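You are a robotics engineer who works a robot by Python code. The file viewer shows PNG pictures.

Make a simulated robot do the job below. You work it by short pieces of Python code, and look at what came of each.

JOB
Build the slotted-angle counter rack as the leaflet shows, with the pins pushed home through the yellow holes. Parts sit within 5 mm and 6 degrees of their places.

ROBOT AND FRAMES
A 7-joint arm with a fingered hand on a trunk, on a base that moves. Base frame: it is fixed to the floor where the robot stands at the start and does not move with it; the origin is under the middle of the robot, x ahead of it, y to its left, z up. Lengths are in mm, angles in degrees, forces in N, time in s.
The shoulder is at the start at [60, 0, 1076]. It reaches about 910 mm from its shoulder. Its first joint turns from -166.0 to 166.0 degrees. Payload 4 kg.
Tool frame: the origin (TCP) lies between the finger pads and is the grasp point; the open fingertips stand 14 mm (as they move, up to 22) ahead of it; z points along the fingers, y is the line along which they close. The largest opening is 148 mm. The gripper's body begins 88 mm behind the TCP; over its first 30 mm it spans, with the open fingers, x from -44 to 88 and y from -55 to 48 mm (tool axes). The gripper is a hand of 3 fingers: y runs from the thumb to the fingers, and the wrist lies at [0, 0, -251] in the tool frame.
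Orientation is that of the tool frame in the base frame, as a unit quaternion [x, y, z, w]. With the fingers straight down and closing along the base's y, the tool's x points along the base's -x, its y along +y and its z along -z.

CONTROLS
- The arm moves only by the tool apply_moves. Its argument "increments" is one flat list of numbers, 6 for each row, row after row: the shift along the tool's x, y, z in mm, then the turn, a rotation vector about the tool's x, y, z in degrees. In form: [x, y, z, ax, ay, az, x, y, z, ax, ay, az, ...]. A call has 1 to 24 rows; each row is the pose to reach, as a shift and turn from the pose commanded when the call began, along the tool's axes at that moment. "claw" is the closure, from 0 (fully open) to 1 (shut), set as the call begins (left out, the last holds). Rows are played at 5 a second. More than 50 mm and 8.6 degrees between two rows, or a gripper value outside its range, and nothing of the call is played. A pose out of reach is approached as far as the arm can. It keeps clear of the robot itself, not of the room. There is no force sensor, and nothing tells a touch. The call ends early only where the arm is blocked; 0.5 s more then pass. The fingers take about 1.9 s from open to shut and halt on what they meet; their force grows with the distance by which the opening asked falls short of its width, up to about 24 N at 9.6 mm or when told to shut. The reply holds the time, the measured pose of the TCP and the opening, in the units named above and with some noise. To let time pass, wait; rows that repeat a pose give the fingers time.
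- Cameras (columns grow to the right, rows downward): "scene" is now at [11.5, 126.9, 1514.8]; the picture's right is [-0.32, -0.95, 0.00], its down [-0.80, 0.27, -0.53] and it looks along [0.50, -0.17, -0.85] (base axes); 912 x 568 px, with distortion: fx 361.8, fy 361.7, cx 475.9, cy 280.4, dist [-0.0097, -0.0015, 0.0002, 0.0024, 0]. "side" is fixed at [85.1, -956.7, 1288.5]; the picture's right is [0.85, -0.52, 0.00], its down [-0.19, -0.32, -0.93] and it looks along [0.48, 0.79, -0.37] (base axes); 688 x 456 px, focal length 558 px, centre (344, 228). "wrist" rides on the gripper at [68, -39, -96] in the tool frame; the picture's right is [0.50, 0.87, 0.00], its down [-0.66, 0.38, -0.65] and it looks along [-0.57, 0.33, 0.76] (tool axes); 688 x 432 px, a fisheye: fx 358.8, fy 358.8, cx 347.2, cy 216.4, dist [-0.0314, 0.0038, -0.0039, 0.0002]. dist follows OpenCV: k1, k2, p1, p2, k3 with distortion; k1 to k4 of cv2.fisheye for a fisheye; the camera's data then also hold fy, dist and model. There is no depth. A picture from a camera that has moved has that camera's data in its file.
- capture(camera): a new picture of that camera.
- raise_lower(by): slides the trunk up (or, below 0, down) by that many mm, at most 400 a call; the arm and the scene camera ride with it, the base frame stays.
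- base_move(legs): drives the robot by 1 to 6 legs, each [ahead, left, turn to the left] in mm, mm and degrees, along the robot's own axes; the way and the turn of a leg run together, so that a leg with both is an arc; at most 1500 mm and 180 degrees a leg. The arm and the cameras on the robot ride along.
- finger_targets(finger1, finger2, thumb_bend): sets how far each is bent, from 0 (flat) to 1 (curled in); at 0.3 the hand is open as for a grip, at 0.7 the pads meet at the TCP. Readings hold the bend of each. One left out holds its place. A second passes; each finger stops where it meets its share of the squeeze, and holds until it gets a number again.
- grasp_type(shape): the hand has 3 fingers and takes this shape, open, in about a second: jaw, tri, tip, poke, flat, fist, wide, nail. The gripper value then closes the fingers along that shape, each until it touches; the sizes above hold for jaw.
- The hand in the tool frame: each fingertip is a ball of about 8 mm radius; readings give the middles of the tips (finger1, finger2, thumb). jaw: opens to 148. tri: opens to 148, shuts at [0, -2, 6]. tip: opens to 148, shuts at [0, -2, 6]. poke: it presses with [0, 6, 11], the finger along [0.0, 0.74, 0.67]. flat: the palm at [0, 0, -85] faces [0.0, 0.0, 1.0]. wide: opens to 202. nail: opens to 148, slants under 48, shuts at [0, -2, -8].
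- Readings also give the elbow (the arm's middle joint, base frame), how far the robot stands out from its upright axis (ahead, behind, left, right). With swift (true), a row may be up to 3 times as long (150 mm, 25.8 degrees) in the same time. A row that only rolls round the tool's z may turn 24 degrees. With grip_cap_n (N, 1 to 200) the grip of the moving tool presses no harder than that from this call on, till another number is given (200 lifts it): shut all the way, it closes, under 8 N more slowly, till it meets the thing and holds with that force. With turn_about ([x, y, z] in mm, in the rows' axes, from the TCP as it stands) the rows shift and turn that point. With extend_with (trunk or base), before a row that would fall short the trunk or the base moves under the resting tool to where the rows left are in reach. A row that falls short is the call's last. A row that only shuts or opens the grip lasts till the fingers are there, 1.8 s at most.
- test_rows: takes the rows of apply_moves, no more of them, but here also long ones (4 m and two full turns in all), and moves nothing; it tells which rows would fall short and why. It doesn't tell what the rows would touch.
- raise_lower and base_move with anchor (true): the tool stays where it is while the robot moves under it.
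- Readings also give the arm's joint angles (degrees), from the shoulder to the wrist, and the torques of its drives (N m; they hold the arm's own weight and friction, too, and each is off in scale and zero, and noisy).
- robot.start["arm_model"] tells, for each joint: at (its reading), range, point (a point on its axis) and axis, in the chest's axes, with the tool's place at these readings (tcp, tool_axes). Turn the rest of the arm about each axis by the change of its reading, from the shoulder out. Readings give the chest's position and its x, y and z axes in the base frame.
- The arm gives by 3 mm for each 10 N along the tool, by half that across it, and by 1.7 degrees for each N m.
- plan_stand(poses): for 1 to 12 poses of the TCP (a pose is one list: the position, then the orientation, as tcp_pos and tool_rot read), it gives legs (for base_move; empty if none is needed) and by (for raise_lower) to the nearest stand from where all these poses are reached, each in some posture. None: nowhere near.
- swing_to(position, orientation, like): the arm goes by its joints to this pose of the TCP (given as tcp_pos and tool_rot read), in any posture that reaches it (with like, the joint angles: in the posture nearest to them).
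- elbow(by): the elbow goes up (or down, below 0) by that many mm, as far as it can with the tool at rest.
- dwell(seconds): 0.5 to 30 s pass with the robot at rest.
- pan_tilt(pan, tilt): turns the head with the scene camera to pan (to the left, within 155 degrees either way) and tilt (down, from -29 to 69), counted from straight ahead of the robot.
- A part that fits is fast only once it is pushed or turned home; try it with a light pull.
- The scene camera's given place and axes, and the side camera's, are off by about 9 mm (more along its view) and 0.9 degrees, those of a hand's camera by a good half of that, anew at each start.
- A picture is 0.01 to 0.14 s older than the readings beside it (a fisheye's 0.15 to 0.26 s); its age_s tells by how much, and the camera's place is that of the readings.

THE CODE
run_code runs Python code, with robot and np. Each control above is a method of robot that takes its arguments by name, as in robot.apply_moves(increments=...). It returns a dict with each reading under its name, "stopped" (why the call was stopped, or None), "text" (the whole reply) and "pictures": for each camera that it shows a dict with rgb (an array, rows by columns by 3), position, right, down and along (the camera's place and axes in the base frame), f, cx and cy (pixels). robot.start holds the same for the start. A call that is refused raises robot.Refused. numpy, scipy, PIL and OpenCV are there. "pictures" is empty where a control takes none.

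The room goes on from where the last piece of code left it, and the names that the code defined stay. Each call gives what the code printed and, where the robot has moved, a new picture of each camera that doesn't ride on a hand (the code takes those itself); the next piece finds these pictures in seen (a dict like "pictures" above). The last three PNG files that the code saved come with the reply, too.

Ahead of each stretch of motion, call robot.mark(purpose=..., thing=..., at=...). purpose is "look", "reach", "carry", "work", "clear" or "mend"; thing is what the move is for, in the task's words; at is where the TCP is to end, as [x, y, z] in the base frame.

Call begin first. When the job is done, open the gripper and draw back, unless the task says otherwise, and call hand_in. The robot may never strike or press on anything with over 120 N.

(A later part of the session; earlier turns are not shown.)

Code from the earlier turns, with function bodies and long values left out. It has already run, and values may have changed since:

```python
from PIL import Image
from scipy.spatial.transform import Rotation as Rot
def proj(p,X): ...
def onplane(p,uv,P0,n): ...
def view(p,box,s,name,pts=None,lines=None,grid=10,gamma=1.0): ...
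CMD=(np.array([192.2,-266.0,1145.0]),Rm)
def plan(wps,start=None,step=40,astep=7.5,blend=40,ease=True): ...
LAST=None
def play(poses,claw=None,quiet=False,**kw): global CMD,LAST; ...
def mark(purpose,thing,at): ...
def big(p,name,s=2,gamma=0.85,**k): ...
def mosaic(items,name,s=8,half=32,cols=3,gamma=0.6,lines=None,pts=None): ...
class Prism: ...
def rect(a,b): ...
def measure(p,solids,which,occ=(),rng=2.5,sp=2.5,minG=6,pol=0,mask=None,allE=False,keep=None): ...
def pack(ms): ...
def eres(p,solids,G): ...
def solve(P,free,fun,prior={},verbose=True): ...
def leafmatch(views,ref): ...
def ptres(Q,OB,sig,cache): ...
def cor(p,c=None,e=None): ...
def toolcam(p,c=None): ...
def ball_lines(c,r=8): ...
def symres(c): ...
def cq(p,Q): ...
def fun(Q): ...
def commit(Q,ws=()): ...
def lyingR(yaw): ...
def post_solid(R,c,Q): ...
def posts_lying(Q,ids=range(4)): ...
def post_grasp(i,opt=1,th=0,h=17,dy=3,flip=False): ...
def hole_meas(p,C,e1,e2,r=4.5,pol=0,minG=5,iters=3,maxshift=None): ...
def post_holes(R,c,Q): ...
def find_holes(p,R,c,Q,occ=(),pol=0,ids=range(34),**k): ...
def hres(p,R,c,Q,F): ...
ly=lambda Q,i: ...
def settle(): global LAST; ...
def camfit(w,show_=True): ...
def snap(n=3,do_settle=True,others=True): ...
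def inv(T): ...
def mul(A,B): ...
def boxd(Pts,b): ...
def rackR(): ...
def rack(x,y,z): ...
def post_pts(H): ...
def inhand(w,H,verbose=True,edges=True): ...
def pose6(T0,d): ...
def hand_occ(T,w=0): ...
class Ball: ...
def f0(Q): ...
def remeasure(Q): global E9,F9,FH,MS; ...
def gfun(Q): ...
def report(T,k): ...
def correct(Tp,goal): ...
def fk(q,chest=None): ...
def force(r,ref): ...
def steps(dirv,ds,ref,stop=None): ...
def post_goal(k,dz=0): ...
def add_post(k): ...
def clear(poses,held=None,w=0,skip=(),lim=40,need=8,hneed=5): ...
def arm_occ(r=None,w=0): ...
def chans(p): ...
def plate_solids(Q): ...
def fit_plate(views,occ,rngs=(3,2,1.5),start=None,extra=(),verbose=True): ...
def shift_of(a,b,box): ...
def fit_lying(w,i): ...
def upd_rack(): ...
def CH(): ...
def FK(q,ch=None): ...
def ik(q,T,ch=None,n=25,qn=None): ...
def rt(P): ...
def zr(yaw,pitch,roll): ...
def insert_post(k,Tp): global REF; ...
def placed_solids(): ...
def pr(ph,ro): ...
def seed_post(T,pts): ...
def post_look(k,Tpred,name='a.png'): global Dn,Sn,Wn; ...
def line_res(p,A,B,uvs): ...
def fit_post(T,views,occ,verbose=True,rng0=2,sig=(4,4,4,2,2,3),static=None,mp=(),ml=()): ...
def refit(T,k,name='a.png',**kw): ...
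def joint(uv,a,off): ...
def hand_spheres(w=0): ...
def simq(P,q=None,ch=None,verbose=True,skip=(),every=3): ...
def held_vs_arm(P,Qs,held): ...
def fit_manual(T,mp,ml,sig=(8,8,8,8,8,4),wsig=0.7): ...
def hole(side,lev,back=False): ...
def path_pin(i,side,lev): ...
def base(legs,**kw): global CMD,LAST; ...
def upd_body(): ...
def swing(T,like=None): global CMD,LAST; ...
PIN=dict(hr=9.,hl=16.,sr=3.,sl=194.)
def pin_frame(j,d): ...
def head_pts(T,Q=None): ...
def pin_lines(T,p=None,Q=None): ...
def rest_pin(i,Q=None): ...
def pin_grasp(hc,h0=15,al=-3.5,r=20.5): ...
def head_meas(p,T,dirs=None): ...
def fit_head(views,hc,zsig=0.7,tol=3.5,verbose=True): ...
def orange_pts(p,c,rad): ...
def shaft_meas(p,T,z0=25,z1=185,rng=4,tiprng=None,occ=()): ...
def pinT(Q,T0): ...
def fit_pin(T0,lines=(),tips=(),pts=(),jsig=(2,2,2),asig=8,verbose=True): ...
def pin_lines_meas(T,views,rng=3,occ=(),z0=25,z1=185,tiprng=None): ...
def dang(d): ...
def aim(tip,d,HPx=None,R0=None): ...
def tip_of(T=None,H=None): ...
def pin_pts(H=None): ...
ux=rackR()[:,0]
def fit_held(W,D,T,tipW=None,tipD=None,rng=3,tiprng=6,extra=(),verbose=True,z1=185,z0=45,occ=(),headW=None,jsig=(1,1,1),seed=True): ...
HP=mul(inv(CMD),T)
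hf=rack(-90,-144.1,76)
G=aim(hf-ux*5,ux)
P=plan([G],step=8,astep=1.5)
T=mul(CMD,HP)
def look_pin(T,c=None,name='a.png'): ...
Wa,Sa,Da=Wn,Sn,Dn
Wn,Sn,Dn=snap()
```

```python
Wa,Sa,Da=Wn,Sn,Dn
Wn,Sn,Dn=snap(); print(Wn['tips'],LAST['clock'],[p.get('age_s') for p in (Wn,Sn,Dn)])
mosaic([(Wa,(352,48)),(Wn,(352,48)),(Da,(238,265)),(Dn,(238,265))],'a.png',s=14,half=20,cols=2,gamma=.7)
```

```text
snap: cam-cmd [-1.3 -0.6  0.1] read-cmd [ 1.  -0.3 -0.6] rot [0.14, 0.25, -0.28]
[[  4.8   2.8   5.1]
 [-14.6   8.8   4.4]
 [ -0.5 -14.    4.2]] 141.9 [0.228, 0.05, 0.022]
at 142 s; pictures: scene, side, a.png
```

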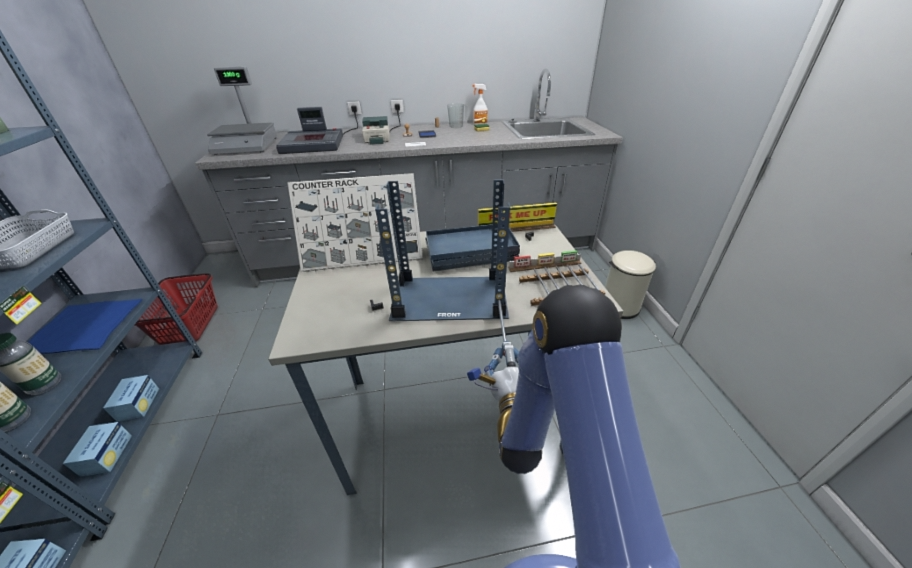

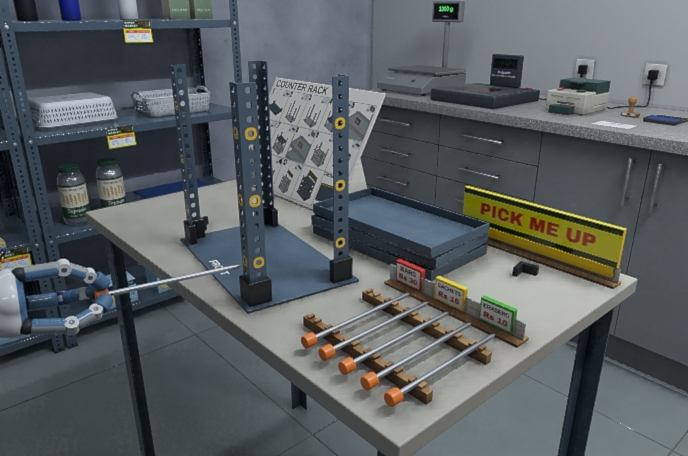

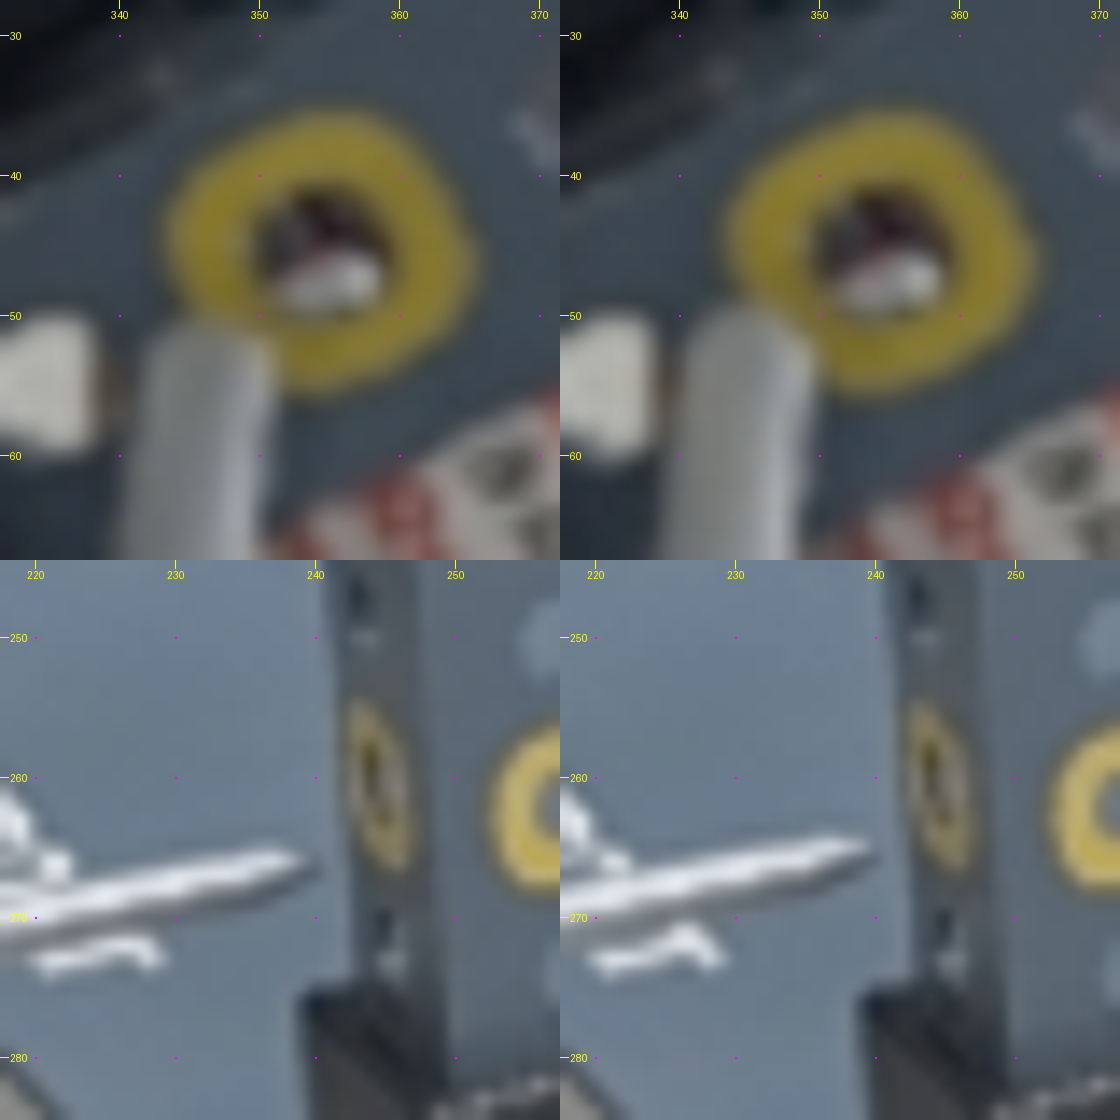

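```python
def fit_tip(W,D,tipW,tipD,headW=None,S=None,tipS=None):
    hc=mul(W['cmd'],HP)
    pts=[(W,PIN['sl']-5,tipW,0.8)] if tipW else []
    if tipD: pts+=[(D,PIN['sl'],tipD,0.5)]
    if headW: pts+=[(W,-15.5,headW,1.0)]
    T=fit_pin(hc,pts=pts,lines=[(S,[tipS],0.3)] if tipS else [],jsig=(.7,.7,1.),verbose=True)
    print('pin junction',T[0],'dir',dang(T[1][:,2]),'tip',T[0]+T[1][:,2]*PIN['sl'],'in hand',mul(inv(W['cmd']),T)[0]); return T
T=fit_tip(Wn,Dn,(346.3,53.4),(240.2,266.1),headW=(327.3,213.5))
HP=mul(inv(CMD),T)
G=aim(hf-ux*3+[0,0,0.7],ux); print(G[0],dang(G[1][:,2]))
P=plan([G],step=4,astep=0.8); print(len(P))
mark('work','pin',G[0]+ux*190); play(P)
Wn,Sn,Dn=snap(); REF=LAST; print(Wn['tips'])
T=mul(CMD,HP); look_pin(T)
```

```text
n 11 rms 0.35
   j [-0.21, -0.08, -0.86] +- [0.4, 0.44, 0.53]
   a [-2.23, 0.07] +- [0.19, 0.23]
  res [-0.1, -0.2, 0.6, -0.1, 0.2, -0.0]
pin junction [ 157.5 -206.2  925.9] dir [1.13, -2.23] tip [ 351.8 -202.4  918.4] in hand [-7.5 -3.2 12. ]
[ 150.1 -205.5  935.4] [1.34, -2.05]
5
t 143.5 stopped None tcp [ 150.4 -205.5  936.8] err [0.3 0.  1.4] rot err [ 0.1  0.1 -0.2] w 15.0 
  q [-6.5, 49.1, 7.2, 131.7, 10.0, -89.4, 55.0] tq [-0.59, -14.22, 0.25, -2.19, -0.08, -1.26, -0.01] 
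  tips [[4.8, 2.8, 5.1], [-15.0, 9.5, 4.2], [-0.5, -14.0, 4.2]] elbow [-126.1, -246.8, 1268.9] chest [-462.3, -280.1, 1075.2]
snap: cam-cmd [-1.   0.1  0.8] read-cmd [0.2 0.  1.3] rot [0.1, 0.2, -0.25]
[[  4.8   2.8   5.1]
 [-15.    9.5   4.2]
 [ -0.5 -14.    4.2]]
at 144 s; pictures: scene, side, a.png
```

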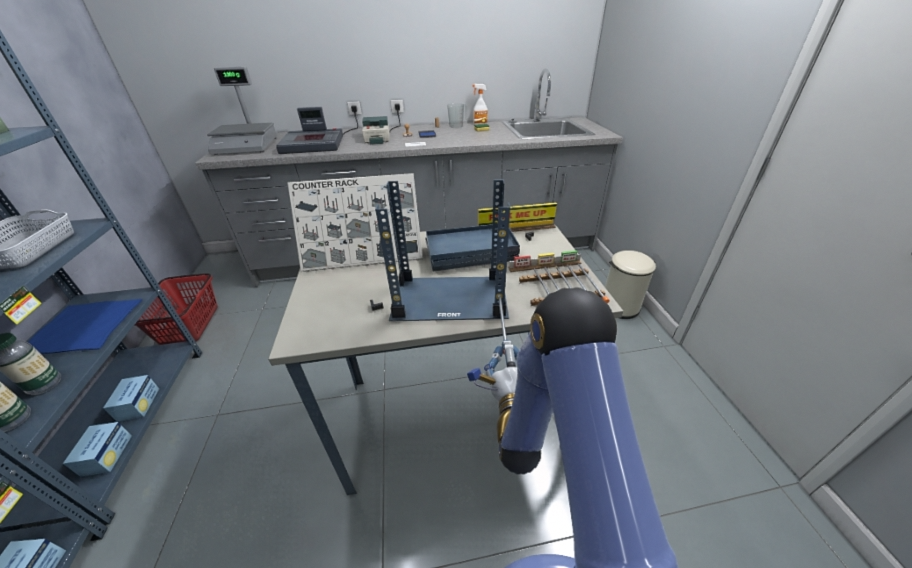

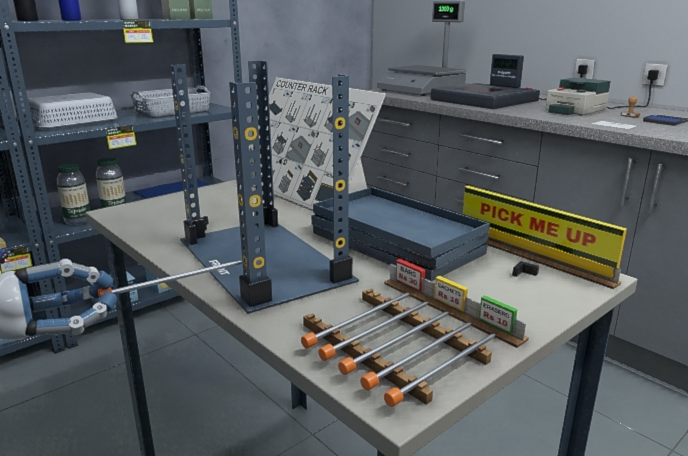

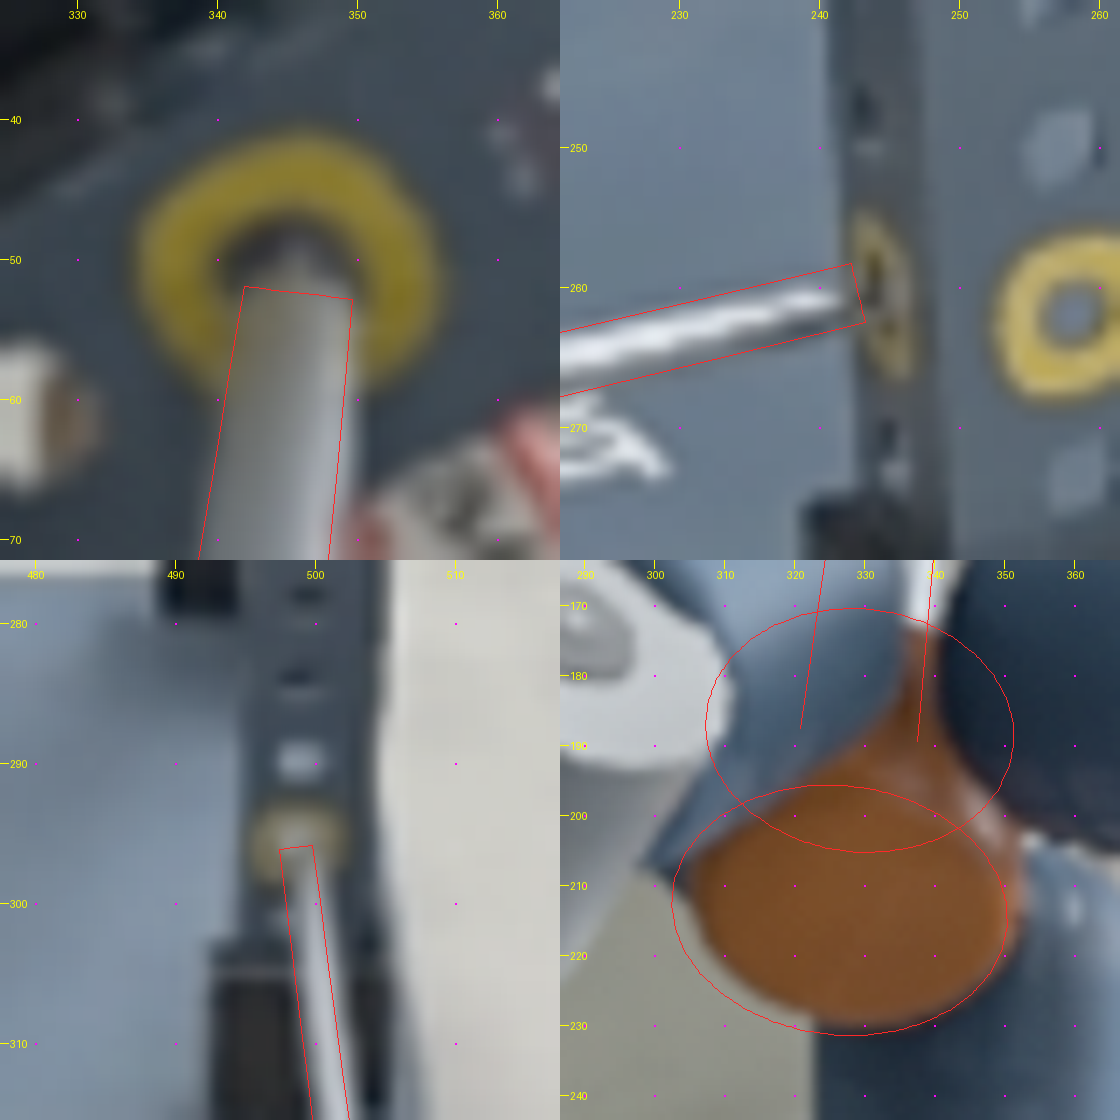

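```python
F=steps(ux,[5,10,18],REF,stop=3)
Wn,Sn,Dn=snap(); print(Wn['tips'])
T=mul(CMD,HP); look_pin(T,hf)
```

```text
cmd 5.0 moved 5.4 F [-0.1 -0.  -0.1] t 144.8
cmd 10.0 moved 9.7 F [ 0.1 -0.  -0.3] t 145.4
cmd 18.0 moved 17.8 F [-0.7 -0.   0.1] t 146.2
snap: cam-cmd [-0.7 -0.   1.4] read-cmd [-0.3  0.5  0.9] rot [0.03, 0.23, -0.34]
[[  3.6   2.9   4.5]
 [-15.    9.5   4.2]
 [  0.  -13.5   4.4]]
at 147 s; pictures: scene, side, a.png
```

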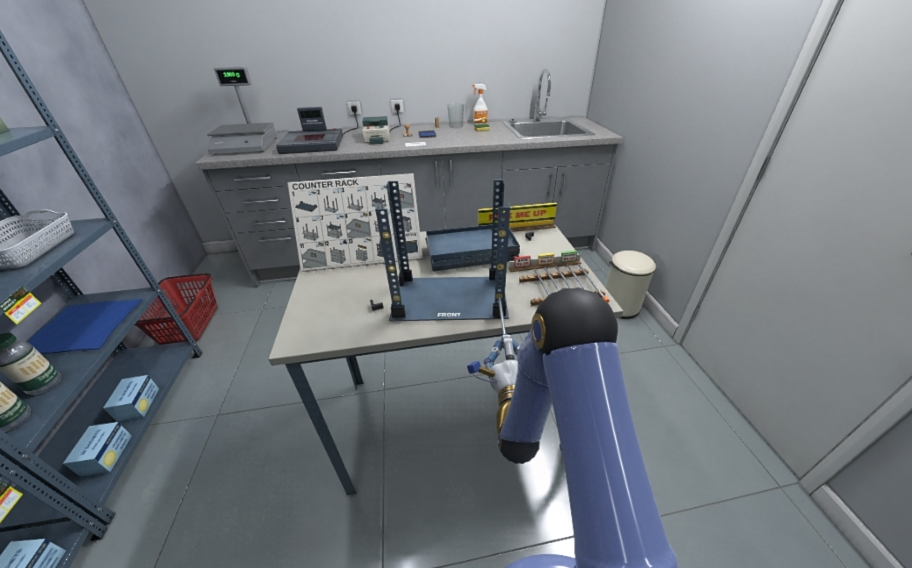

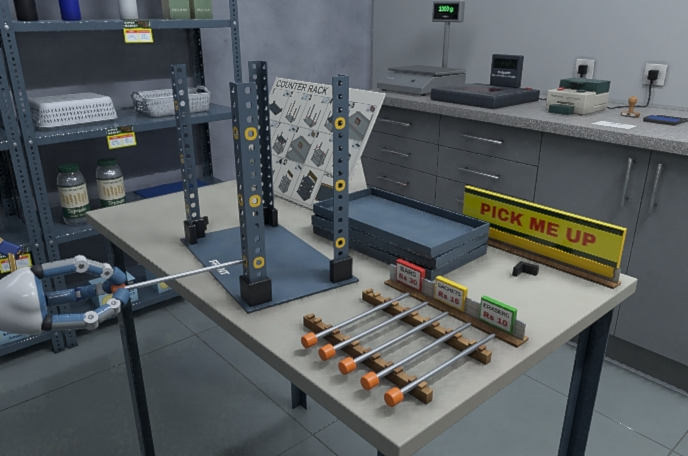

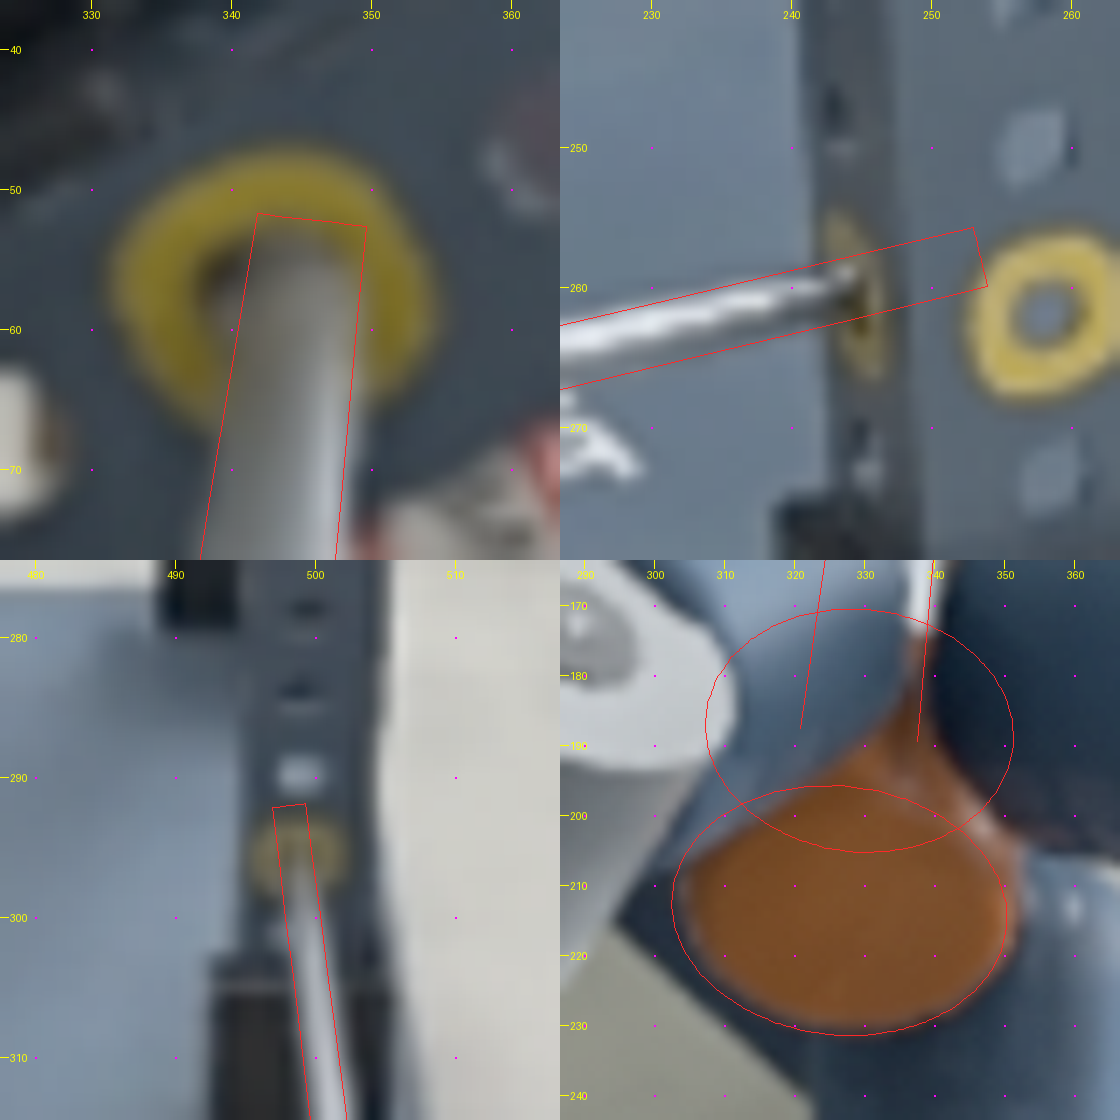

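```python
G=(CMD[0]+ux*153+[0,0,-0.7],CMD[1]); P=plan([G],step=14); clear(P,w=15,need=8)
r=play(P); print(force(r,REF))
Wn,Sn,Dn=snap(); print(Wn['tips'])
T=mul(CMD,HP); hb=rack(88,-144.1,76); look_pin(T,hb); big(cor(Wn),'b.png',s=2,lines=pin_lines(T,cor(Wn)))
```

```text
13 rows; clearances {('postFR', 'hand'): (22, 12.0, 5), ('sFR', 'hand'): (32, 12.0, 10)}
t 149.8 stopped None tcp [ 320.3 -201.8  935.3] err [-0.8  0.1  0.6] rot err [ 0.1  0.1 -0.2] w 15.6 
  q [-5.4, 58.6, 5.0, 96.1, 7.7, -63.1, 52.6] tq [-0.29, -19.04, 0.01, -5.09, -0.18, -1.2, 0.03] 
  tips [[4.4, 3.2, 5.3], [-15.0, 9.5, 4.2], [0.1, -13.5, 3.5]] elbow [-97.4, -252.6, 1220.7] chest [-461.4, -281.1, 1075.9]
[-11.1  -0.7  -0.8]
snap: cam-cmd [-1.9 -1.2  1.9] read-cmd [-0.9  0.1  0.6] rot [0.14, 0.04, -0.34]
[[  4.4   3.2   5.3]
 [-15.    9.5   4.2]
 [  0.1 -13.5   3.5]]
at 150 s; pictures: scene, side, a.png, b.png
```

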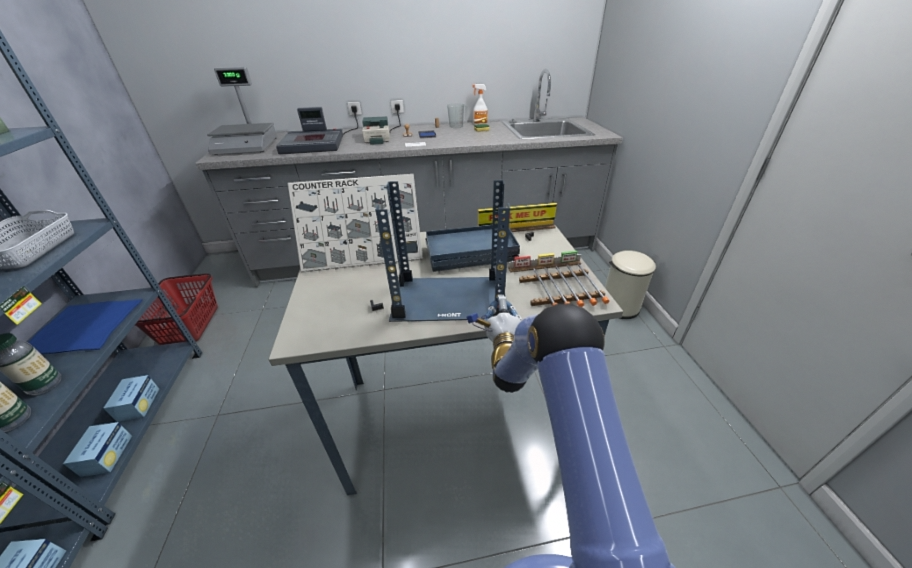

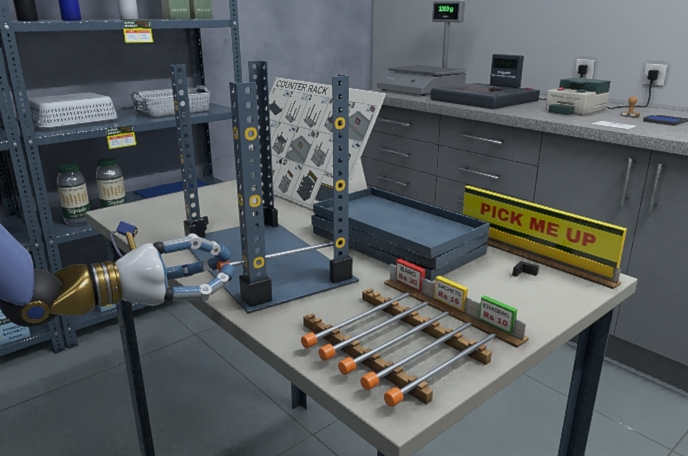

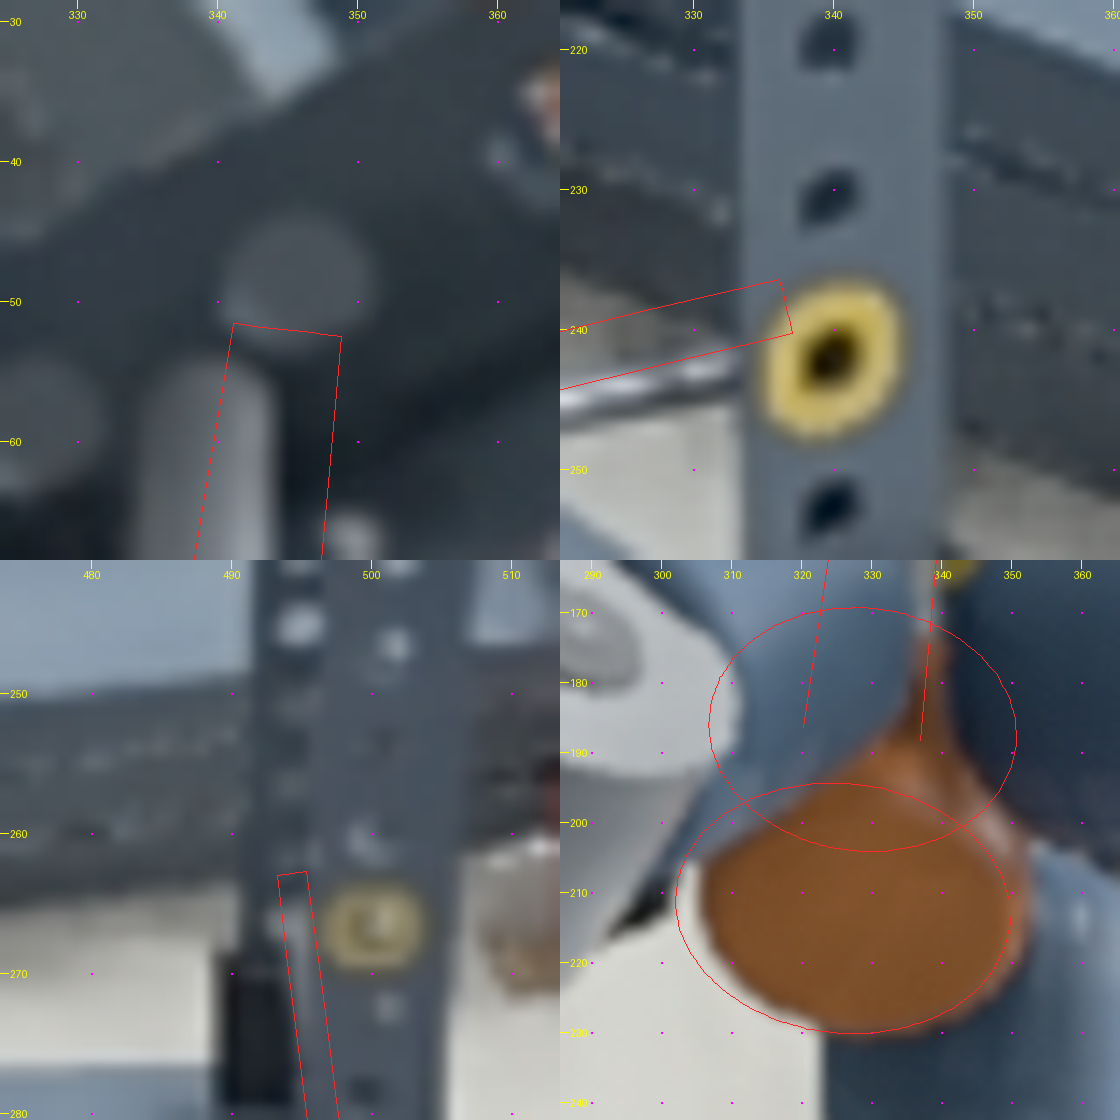

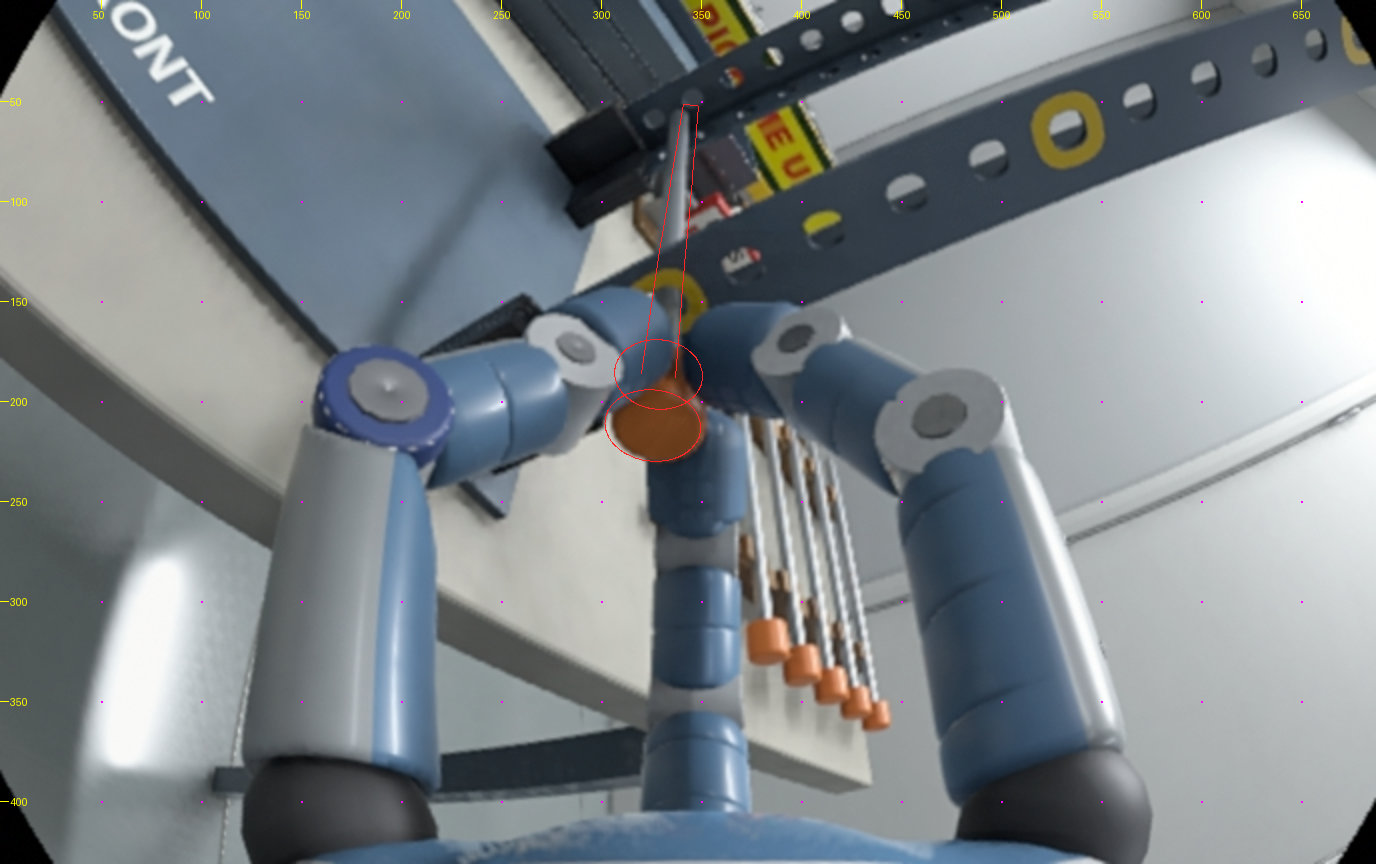

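```python
view(cor(Dn),(215,225,350,280),10,'a.png',gamma=.7)
def fit_thru(W,D,capW,lineD,holeW,hb,hf,headW=(328,213.5),S=None,lineS=None):
    hc=mul(W['cmd'],HP)
    T=fit_pin(hc,pts=[(W,PIN['sl']-5,capW,0.6),(W,-15.5,headW,1.5)],lines=[(D,lineD,0.4)]+([(S,lineS,0.3)] if lineS else []),jsig=(1.5,1.5,.7))
    d=T[1][:,2]; hbm=onplane(cor(W),holeW,hb,ux)[0]
    at=lambda h:T[0]+d*((h-T[0])@ux)/(d@ux)
    print('dir',dang(d),'tip gap',(hb-T[0]-d*PIN['sl'])@ux,'at front',at(hf)-hf,'at back',at(hb)-hb,'hole seen',hbm-hb); return T,hbm
T,hbm=fit_thru(Wn,Dn,(339.3,59),[(332,243.7),(321,246.1)],(345.7,48.7),hb,hf,S=Sn,lineS=[(494.8,268),(495.6,276)])
```

```text
n 13 rms 0.66
   j [0.07, 0.36, -0.16] +- [0.6, 0.67, 0.63]
   a [-2.15, 0.35] +- [0.22, 0.24]
  res [0.2, 0.7, -1.2, -1.9, -1.1, -0.2, -0.2, -0.2]
dir [0.85, -2.15] tip gap 10.301112770436335 at front [ 0.  -0.5 -0.9] at back [ 0.  -1.6 -7.6] hole seen [-0.   0.3  0.4]
at 150 s; pictures: a.png
```

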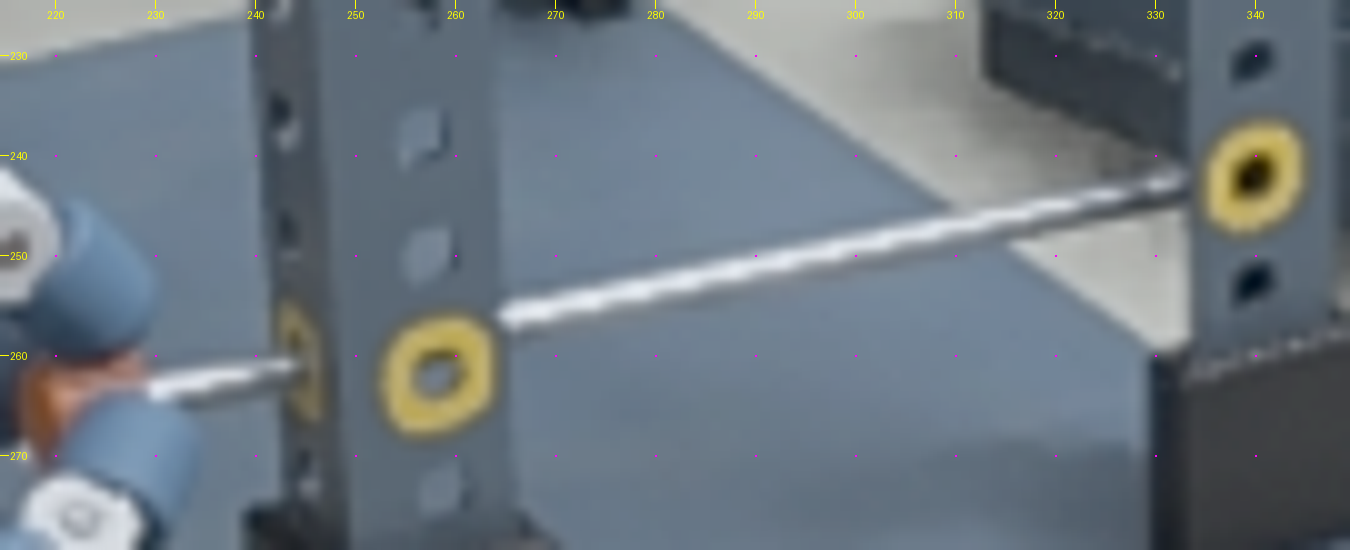

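```python
def turn_to(T,piv_h,goal,adv=0):
    d=T[1][:,2]; piv=T[0]+d*((piv_h-T[0])@ux)/(d@ux); d2=goal-piv; d2/=np.linalg.norm(d2); ax=np.cross(d,d2); Rc=Rot.from_rotvec(ax).as_matrix()
    return piv+Rc@(CMD[0]-piv)+d2*adv,Rc@CMD[1]
HP=mul(inv(CMD),T); G=turn_to(T,hf,hbm,adv=7); print(G[0]-CMD[0],dang(G[1][:,2]))
play(plan([G],step=4,astep=1))
Wn,Sn,Dn=snap(); REF=LAST; print(Wn['tips'])
T=mul(CMD,HP); look_pin(T,hb)
```

```text
[ 6.6 -0.2 -1.7] [1.94, 0.54]
t 151.8 stopped None tcp [ 327.6 -202.3  933.7] err [-0.1 -0.1  0.7] rot err [0.  0.1 0. ] w 15.0 
  q [-5.1, 61.1, 4.7, 93.4, 5.5, -65.3, 53.6] tq [-0.36, -19.06, 0.19, -5.11, -0.1, -1.04, 0.01] 
  tips [[4.4, 3.2, 5.3], [-15.0, 9.5, 4.2], [0.1, -13.5, 3.5]] elbow [-91.4, -253.2, 1206.6] chest [-461.4, -281.1, 1075.9]
snap: cam-cmd [ 0.2 -1.   0.7] read-cmd [-0.1 -0.1  0.8] rot [-0.15, 0.14, 0.06]
[[  4.4   3.2   5.3]
 [-15.    9.5   4.2]
 [  0.1 -13.5   3.5]]
at 152 s; pictures: scene, side, a.png
```

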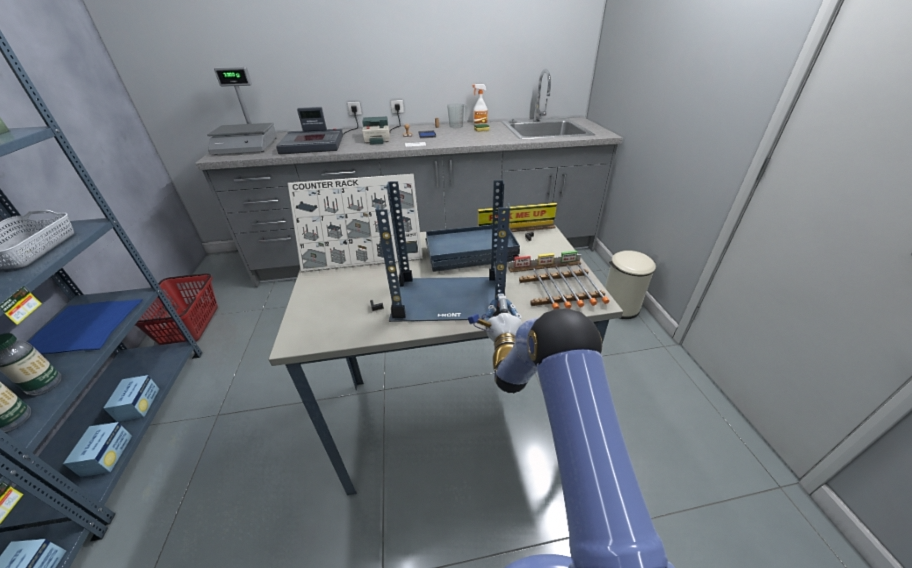

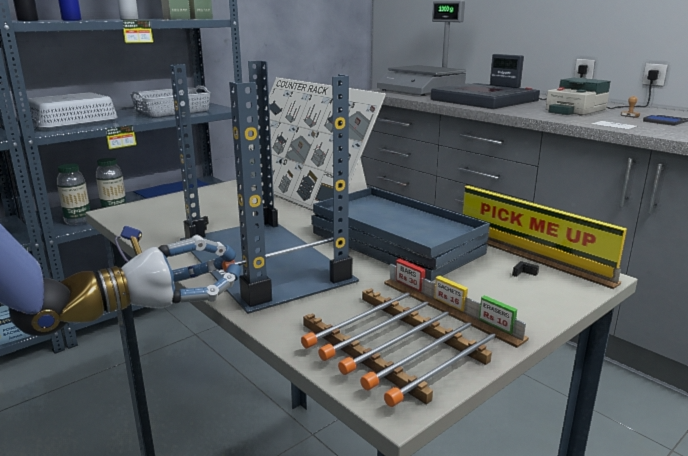

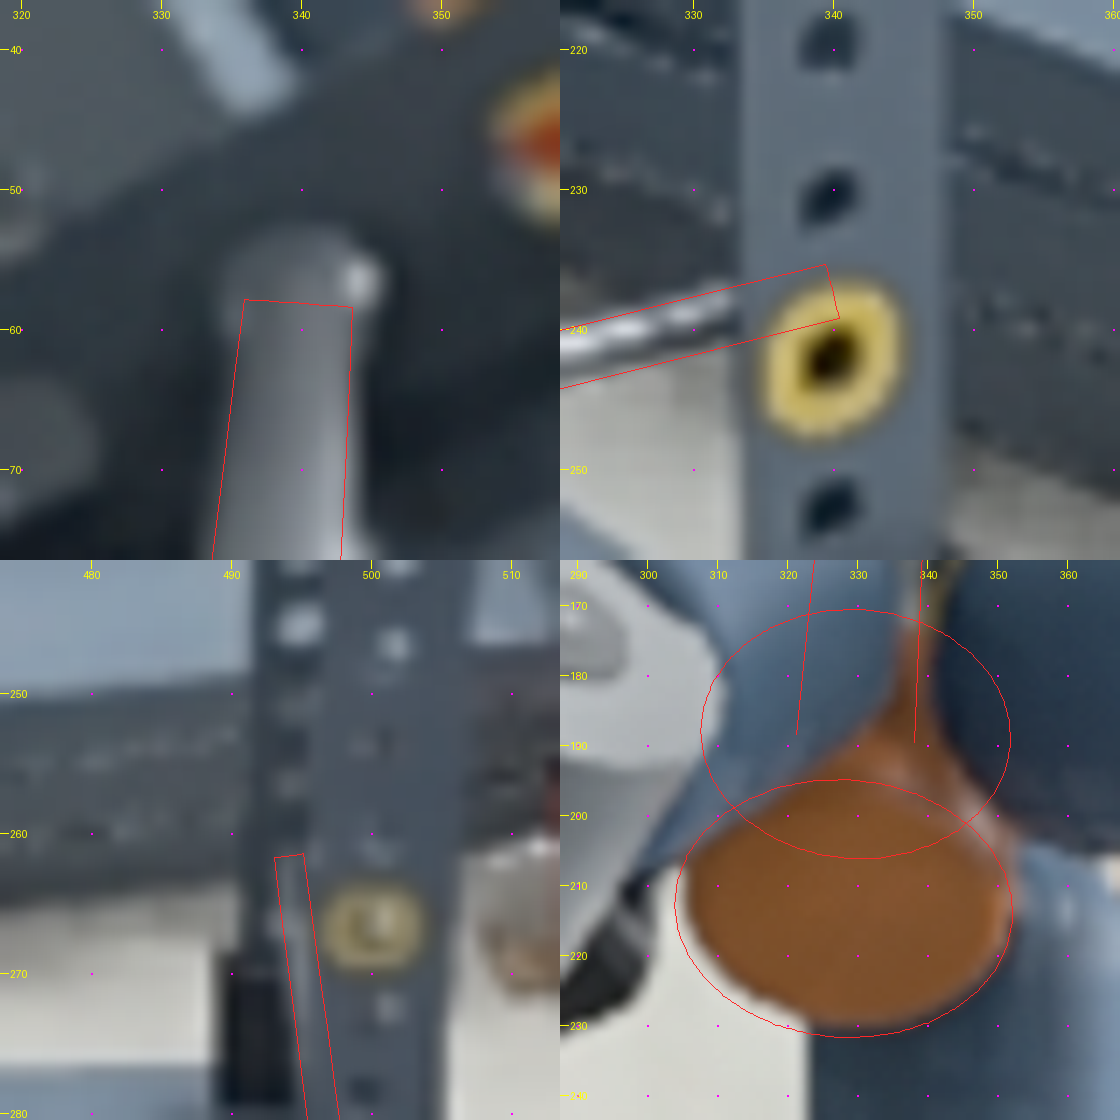

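```python
F=steps(ux,[6,11,15,18],REF,stop=4)
Wn,Sn,Dn=snap(); print(Wn['tips'])
T=mul(CMD,HP); look_pin(T,hb); view(cor(Dn),(200,225,290,300),12,'b.png',gamma=.7,lines=pin_lines(T,cor(Dn)))
```

```text
cmd 6.0 moved 6.1 F [1.  0.1 2.9] t 153.7
cmd 11.0 moved 11.2 F [-2.4 -0.   3.4] t 154.4
cmd 15.0 moved 15.0 F [-2.2  1.   3.7] t 155.1
cmd 18.0 moved 16.5 F [-2.4  0.5  2.4] t 155.8
snap: cam-cmd [-1.9 -0.2  0. ] read-cmd [-1.4  0.2  1. ] rot [-0.02, 0.2, 0.04]
[[  4.    2.5   5.2]
 [-14.    8.3   4.6]
 [  0.5 -12.8   4.2]]
at 156 s; pictures: scene, side, a.png, b.png
```

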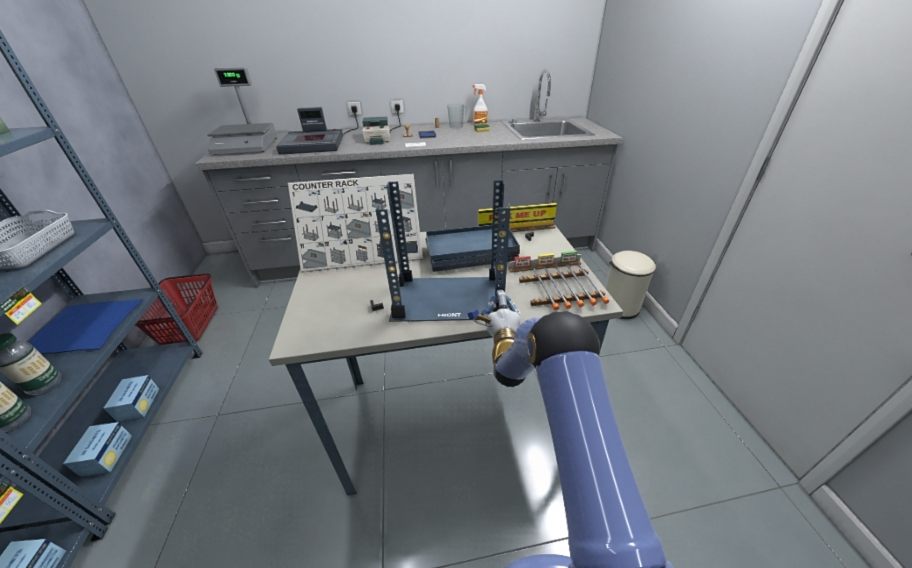

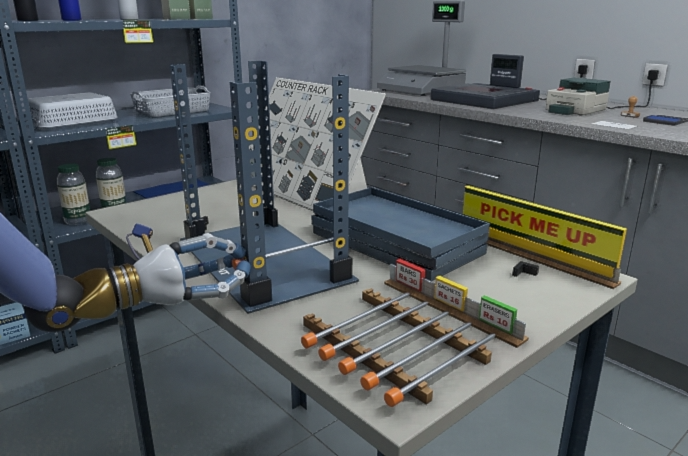

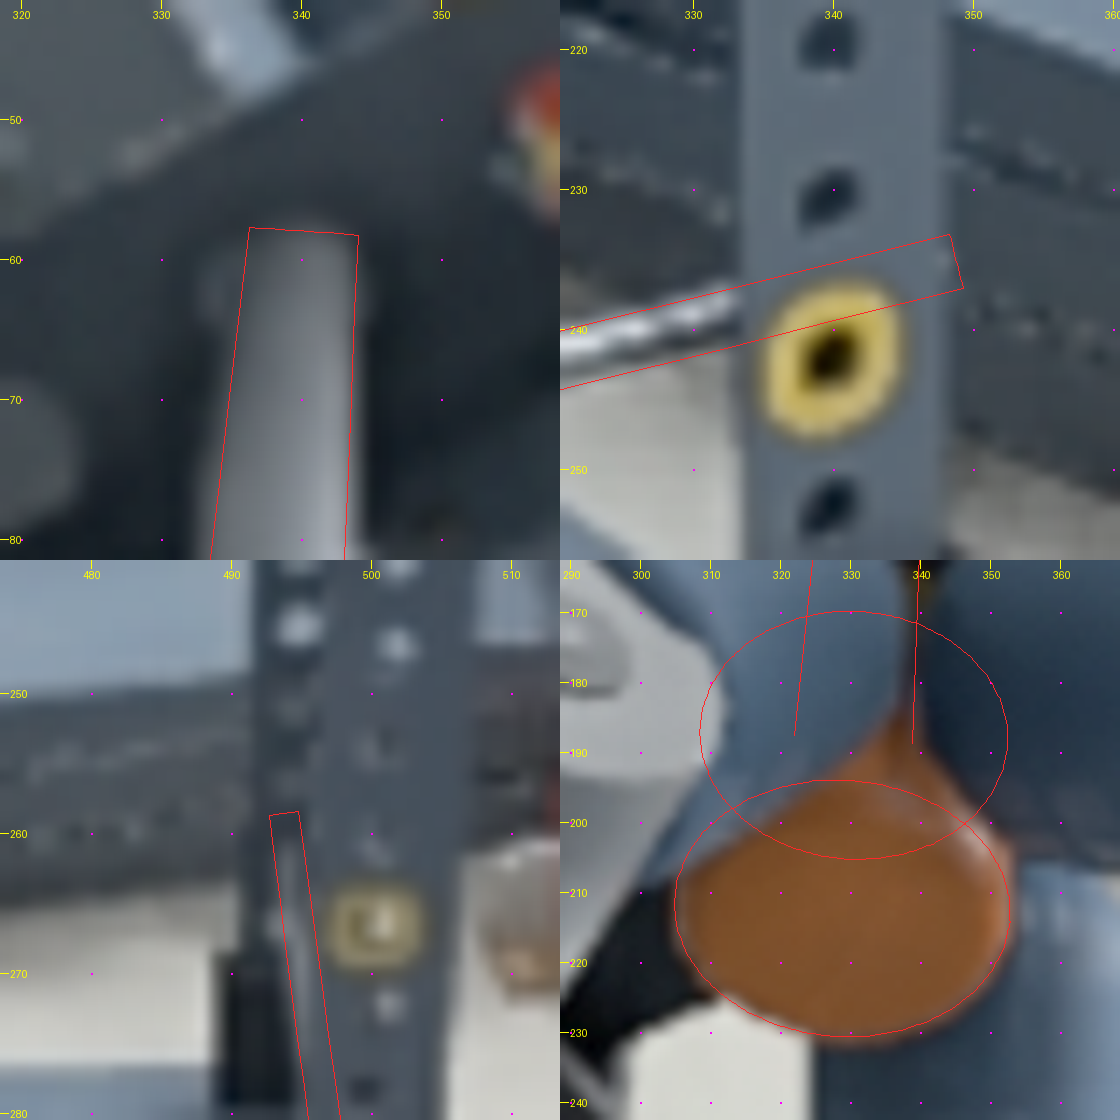

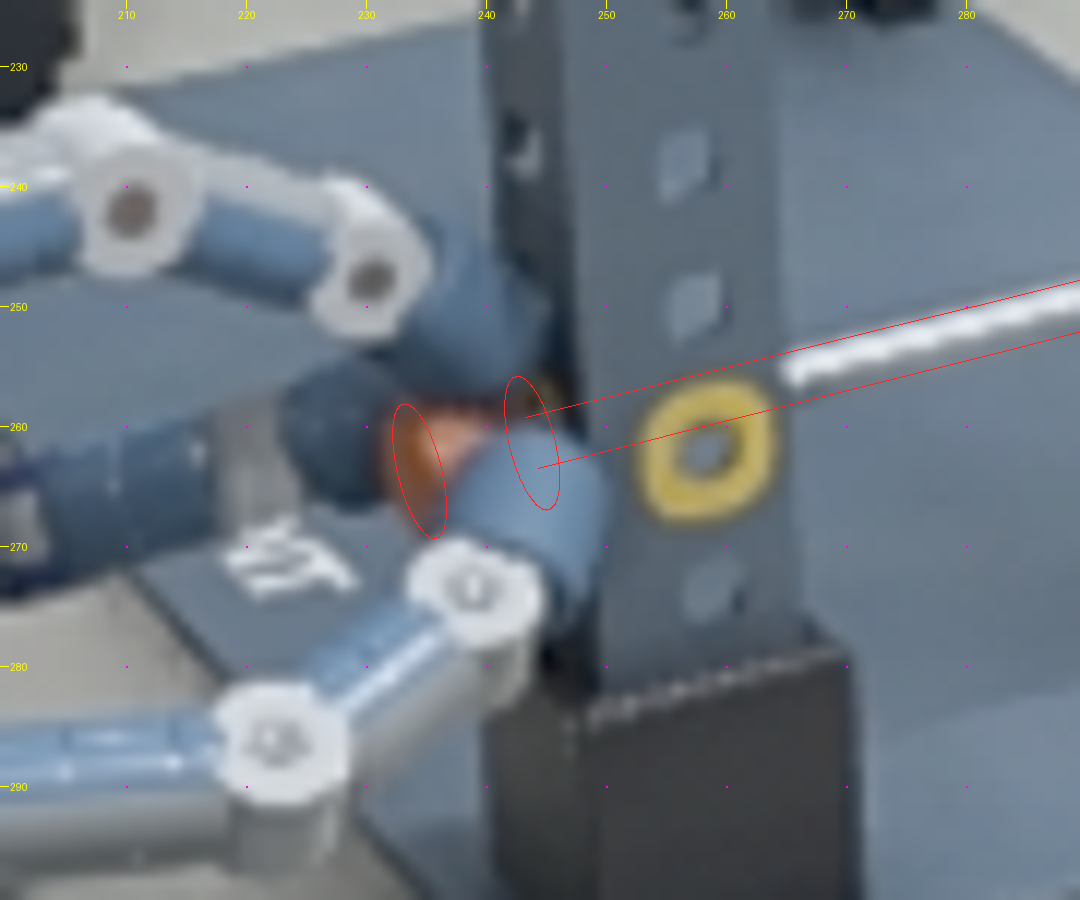

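```python
Rp=CMD[1]; ax0=hf+[0,0,-1.0]   # the pin's axis at the front face
def tcp_for(j,zj,R): return j-R@np.array([0,0,zj])
G=(tcp_for(ax0-ux*4,18.5,Rp),Rp); print(G[0]-CMD[0])
clear([CMD,G],w=26,skip=('postFR',),need=5)
mark('work','pin',G[0]+ux*5)
play([CMD]+plan([G],step=6),claw=1-26/148)
r=play([CMD],claw=1,grip_cap_n=12)
Wn,Sn,Dn=snap(); REF=LAST; print(Wn['tips'])
Tp=pin_frame(ax0-ux*4,ux); view(cor(Dn),(200,225,290,300),12,'b.png',gamma=.7,lines=pin_lines(Tp,cor(Dn))); view(cor(Wn),(260,120,420,280),6,'a.png',gamma=.7,lines=pin_lines(Tp,cor(Wn)))
```

```text
[-8.9 -1.  -8. ]
2 rows; clearances {('sFR', 'hand'): (13, 1.0, 10), ('table', 'hand'): (37, 1.0, 18)}
t 158.5 stopped None tcp [ 335.9 -203.2  925.1] err [-0.9 -0.4  0.1] rot err [0.  0.1 0. ] w 26.1 
  q [-5.0, 63.2, 4.7, 90.5, 5.3, -64.5, 53.5] tq [-0.27, -18.5, 0.03, -5.22, -0.12, -1.01, 0.02] 
  tips [[18.8, 10.1, 5.6], [-17.6, 10.3, 6.3], [0.1, -20.5, 5.5]] elbow [-87.8, -254.9, 1196.2] chest [-462.2, -281.2, 1076.3]
t 159.7 stopped None tcp [ 336.1 -203.1  925.2] err [-0.7 -0.3  0.2] rot err [0.  0.1 0. ] w 16.3 
  q [-5.0, 63.2, 4.7, 90.4, 5.3, -64.5, 53.5] tq [-0.29, -18.8, 0.23, -4.96, -0.14, -0.95, -0.01] 
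  tips [[12.8, 6.9, 4.6], [-11.3, 7.0, 5.0], [0.0, -15.3, 4.9]] elbow [-87.8, -254.9, 1196.2] chest [-462.2, -281.2, 1076.3]
snap: cam-cmd [-0.  -0.1  1.5] read-cmd [-0.7 -0.4  0.1] rot [-0.01, 0.15, 0.02]
[[ 12.8   6.9   4.6]
 [-11.8   6.6   5. ]
 [  0.  -15.3   4.9]]
at 160 s; pictures: scene, side, b.png, a.png
```

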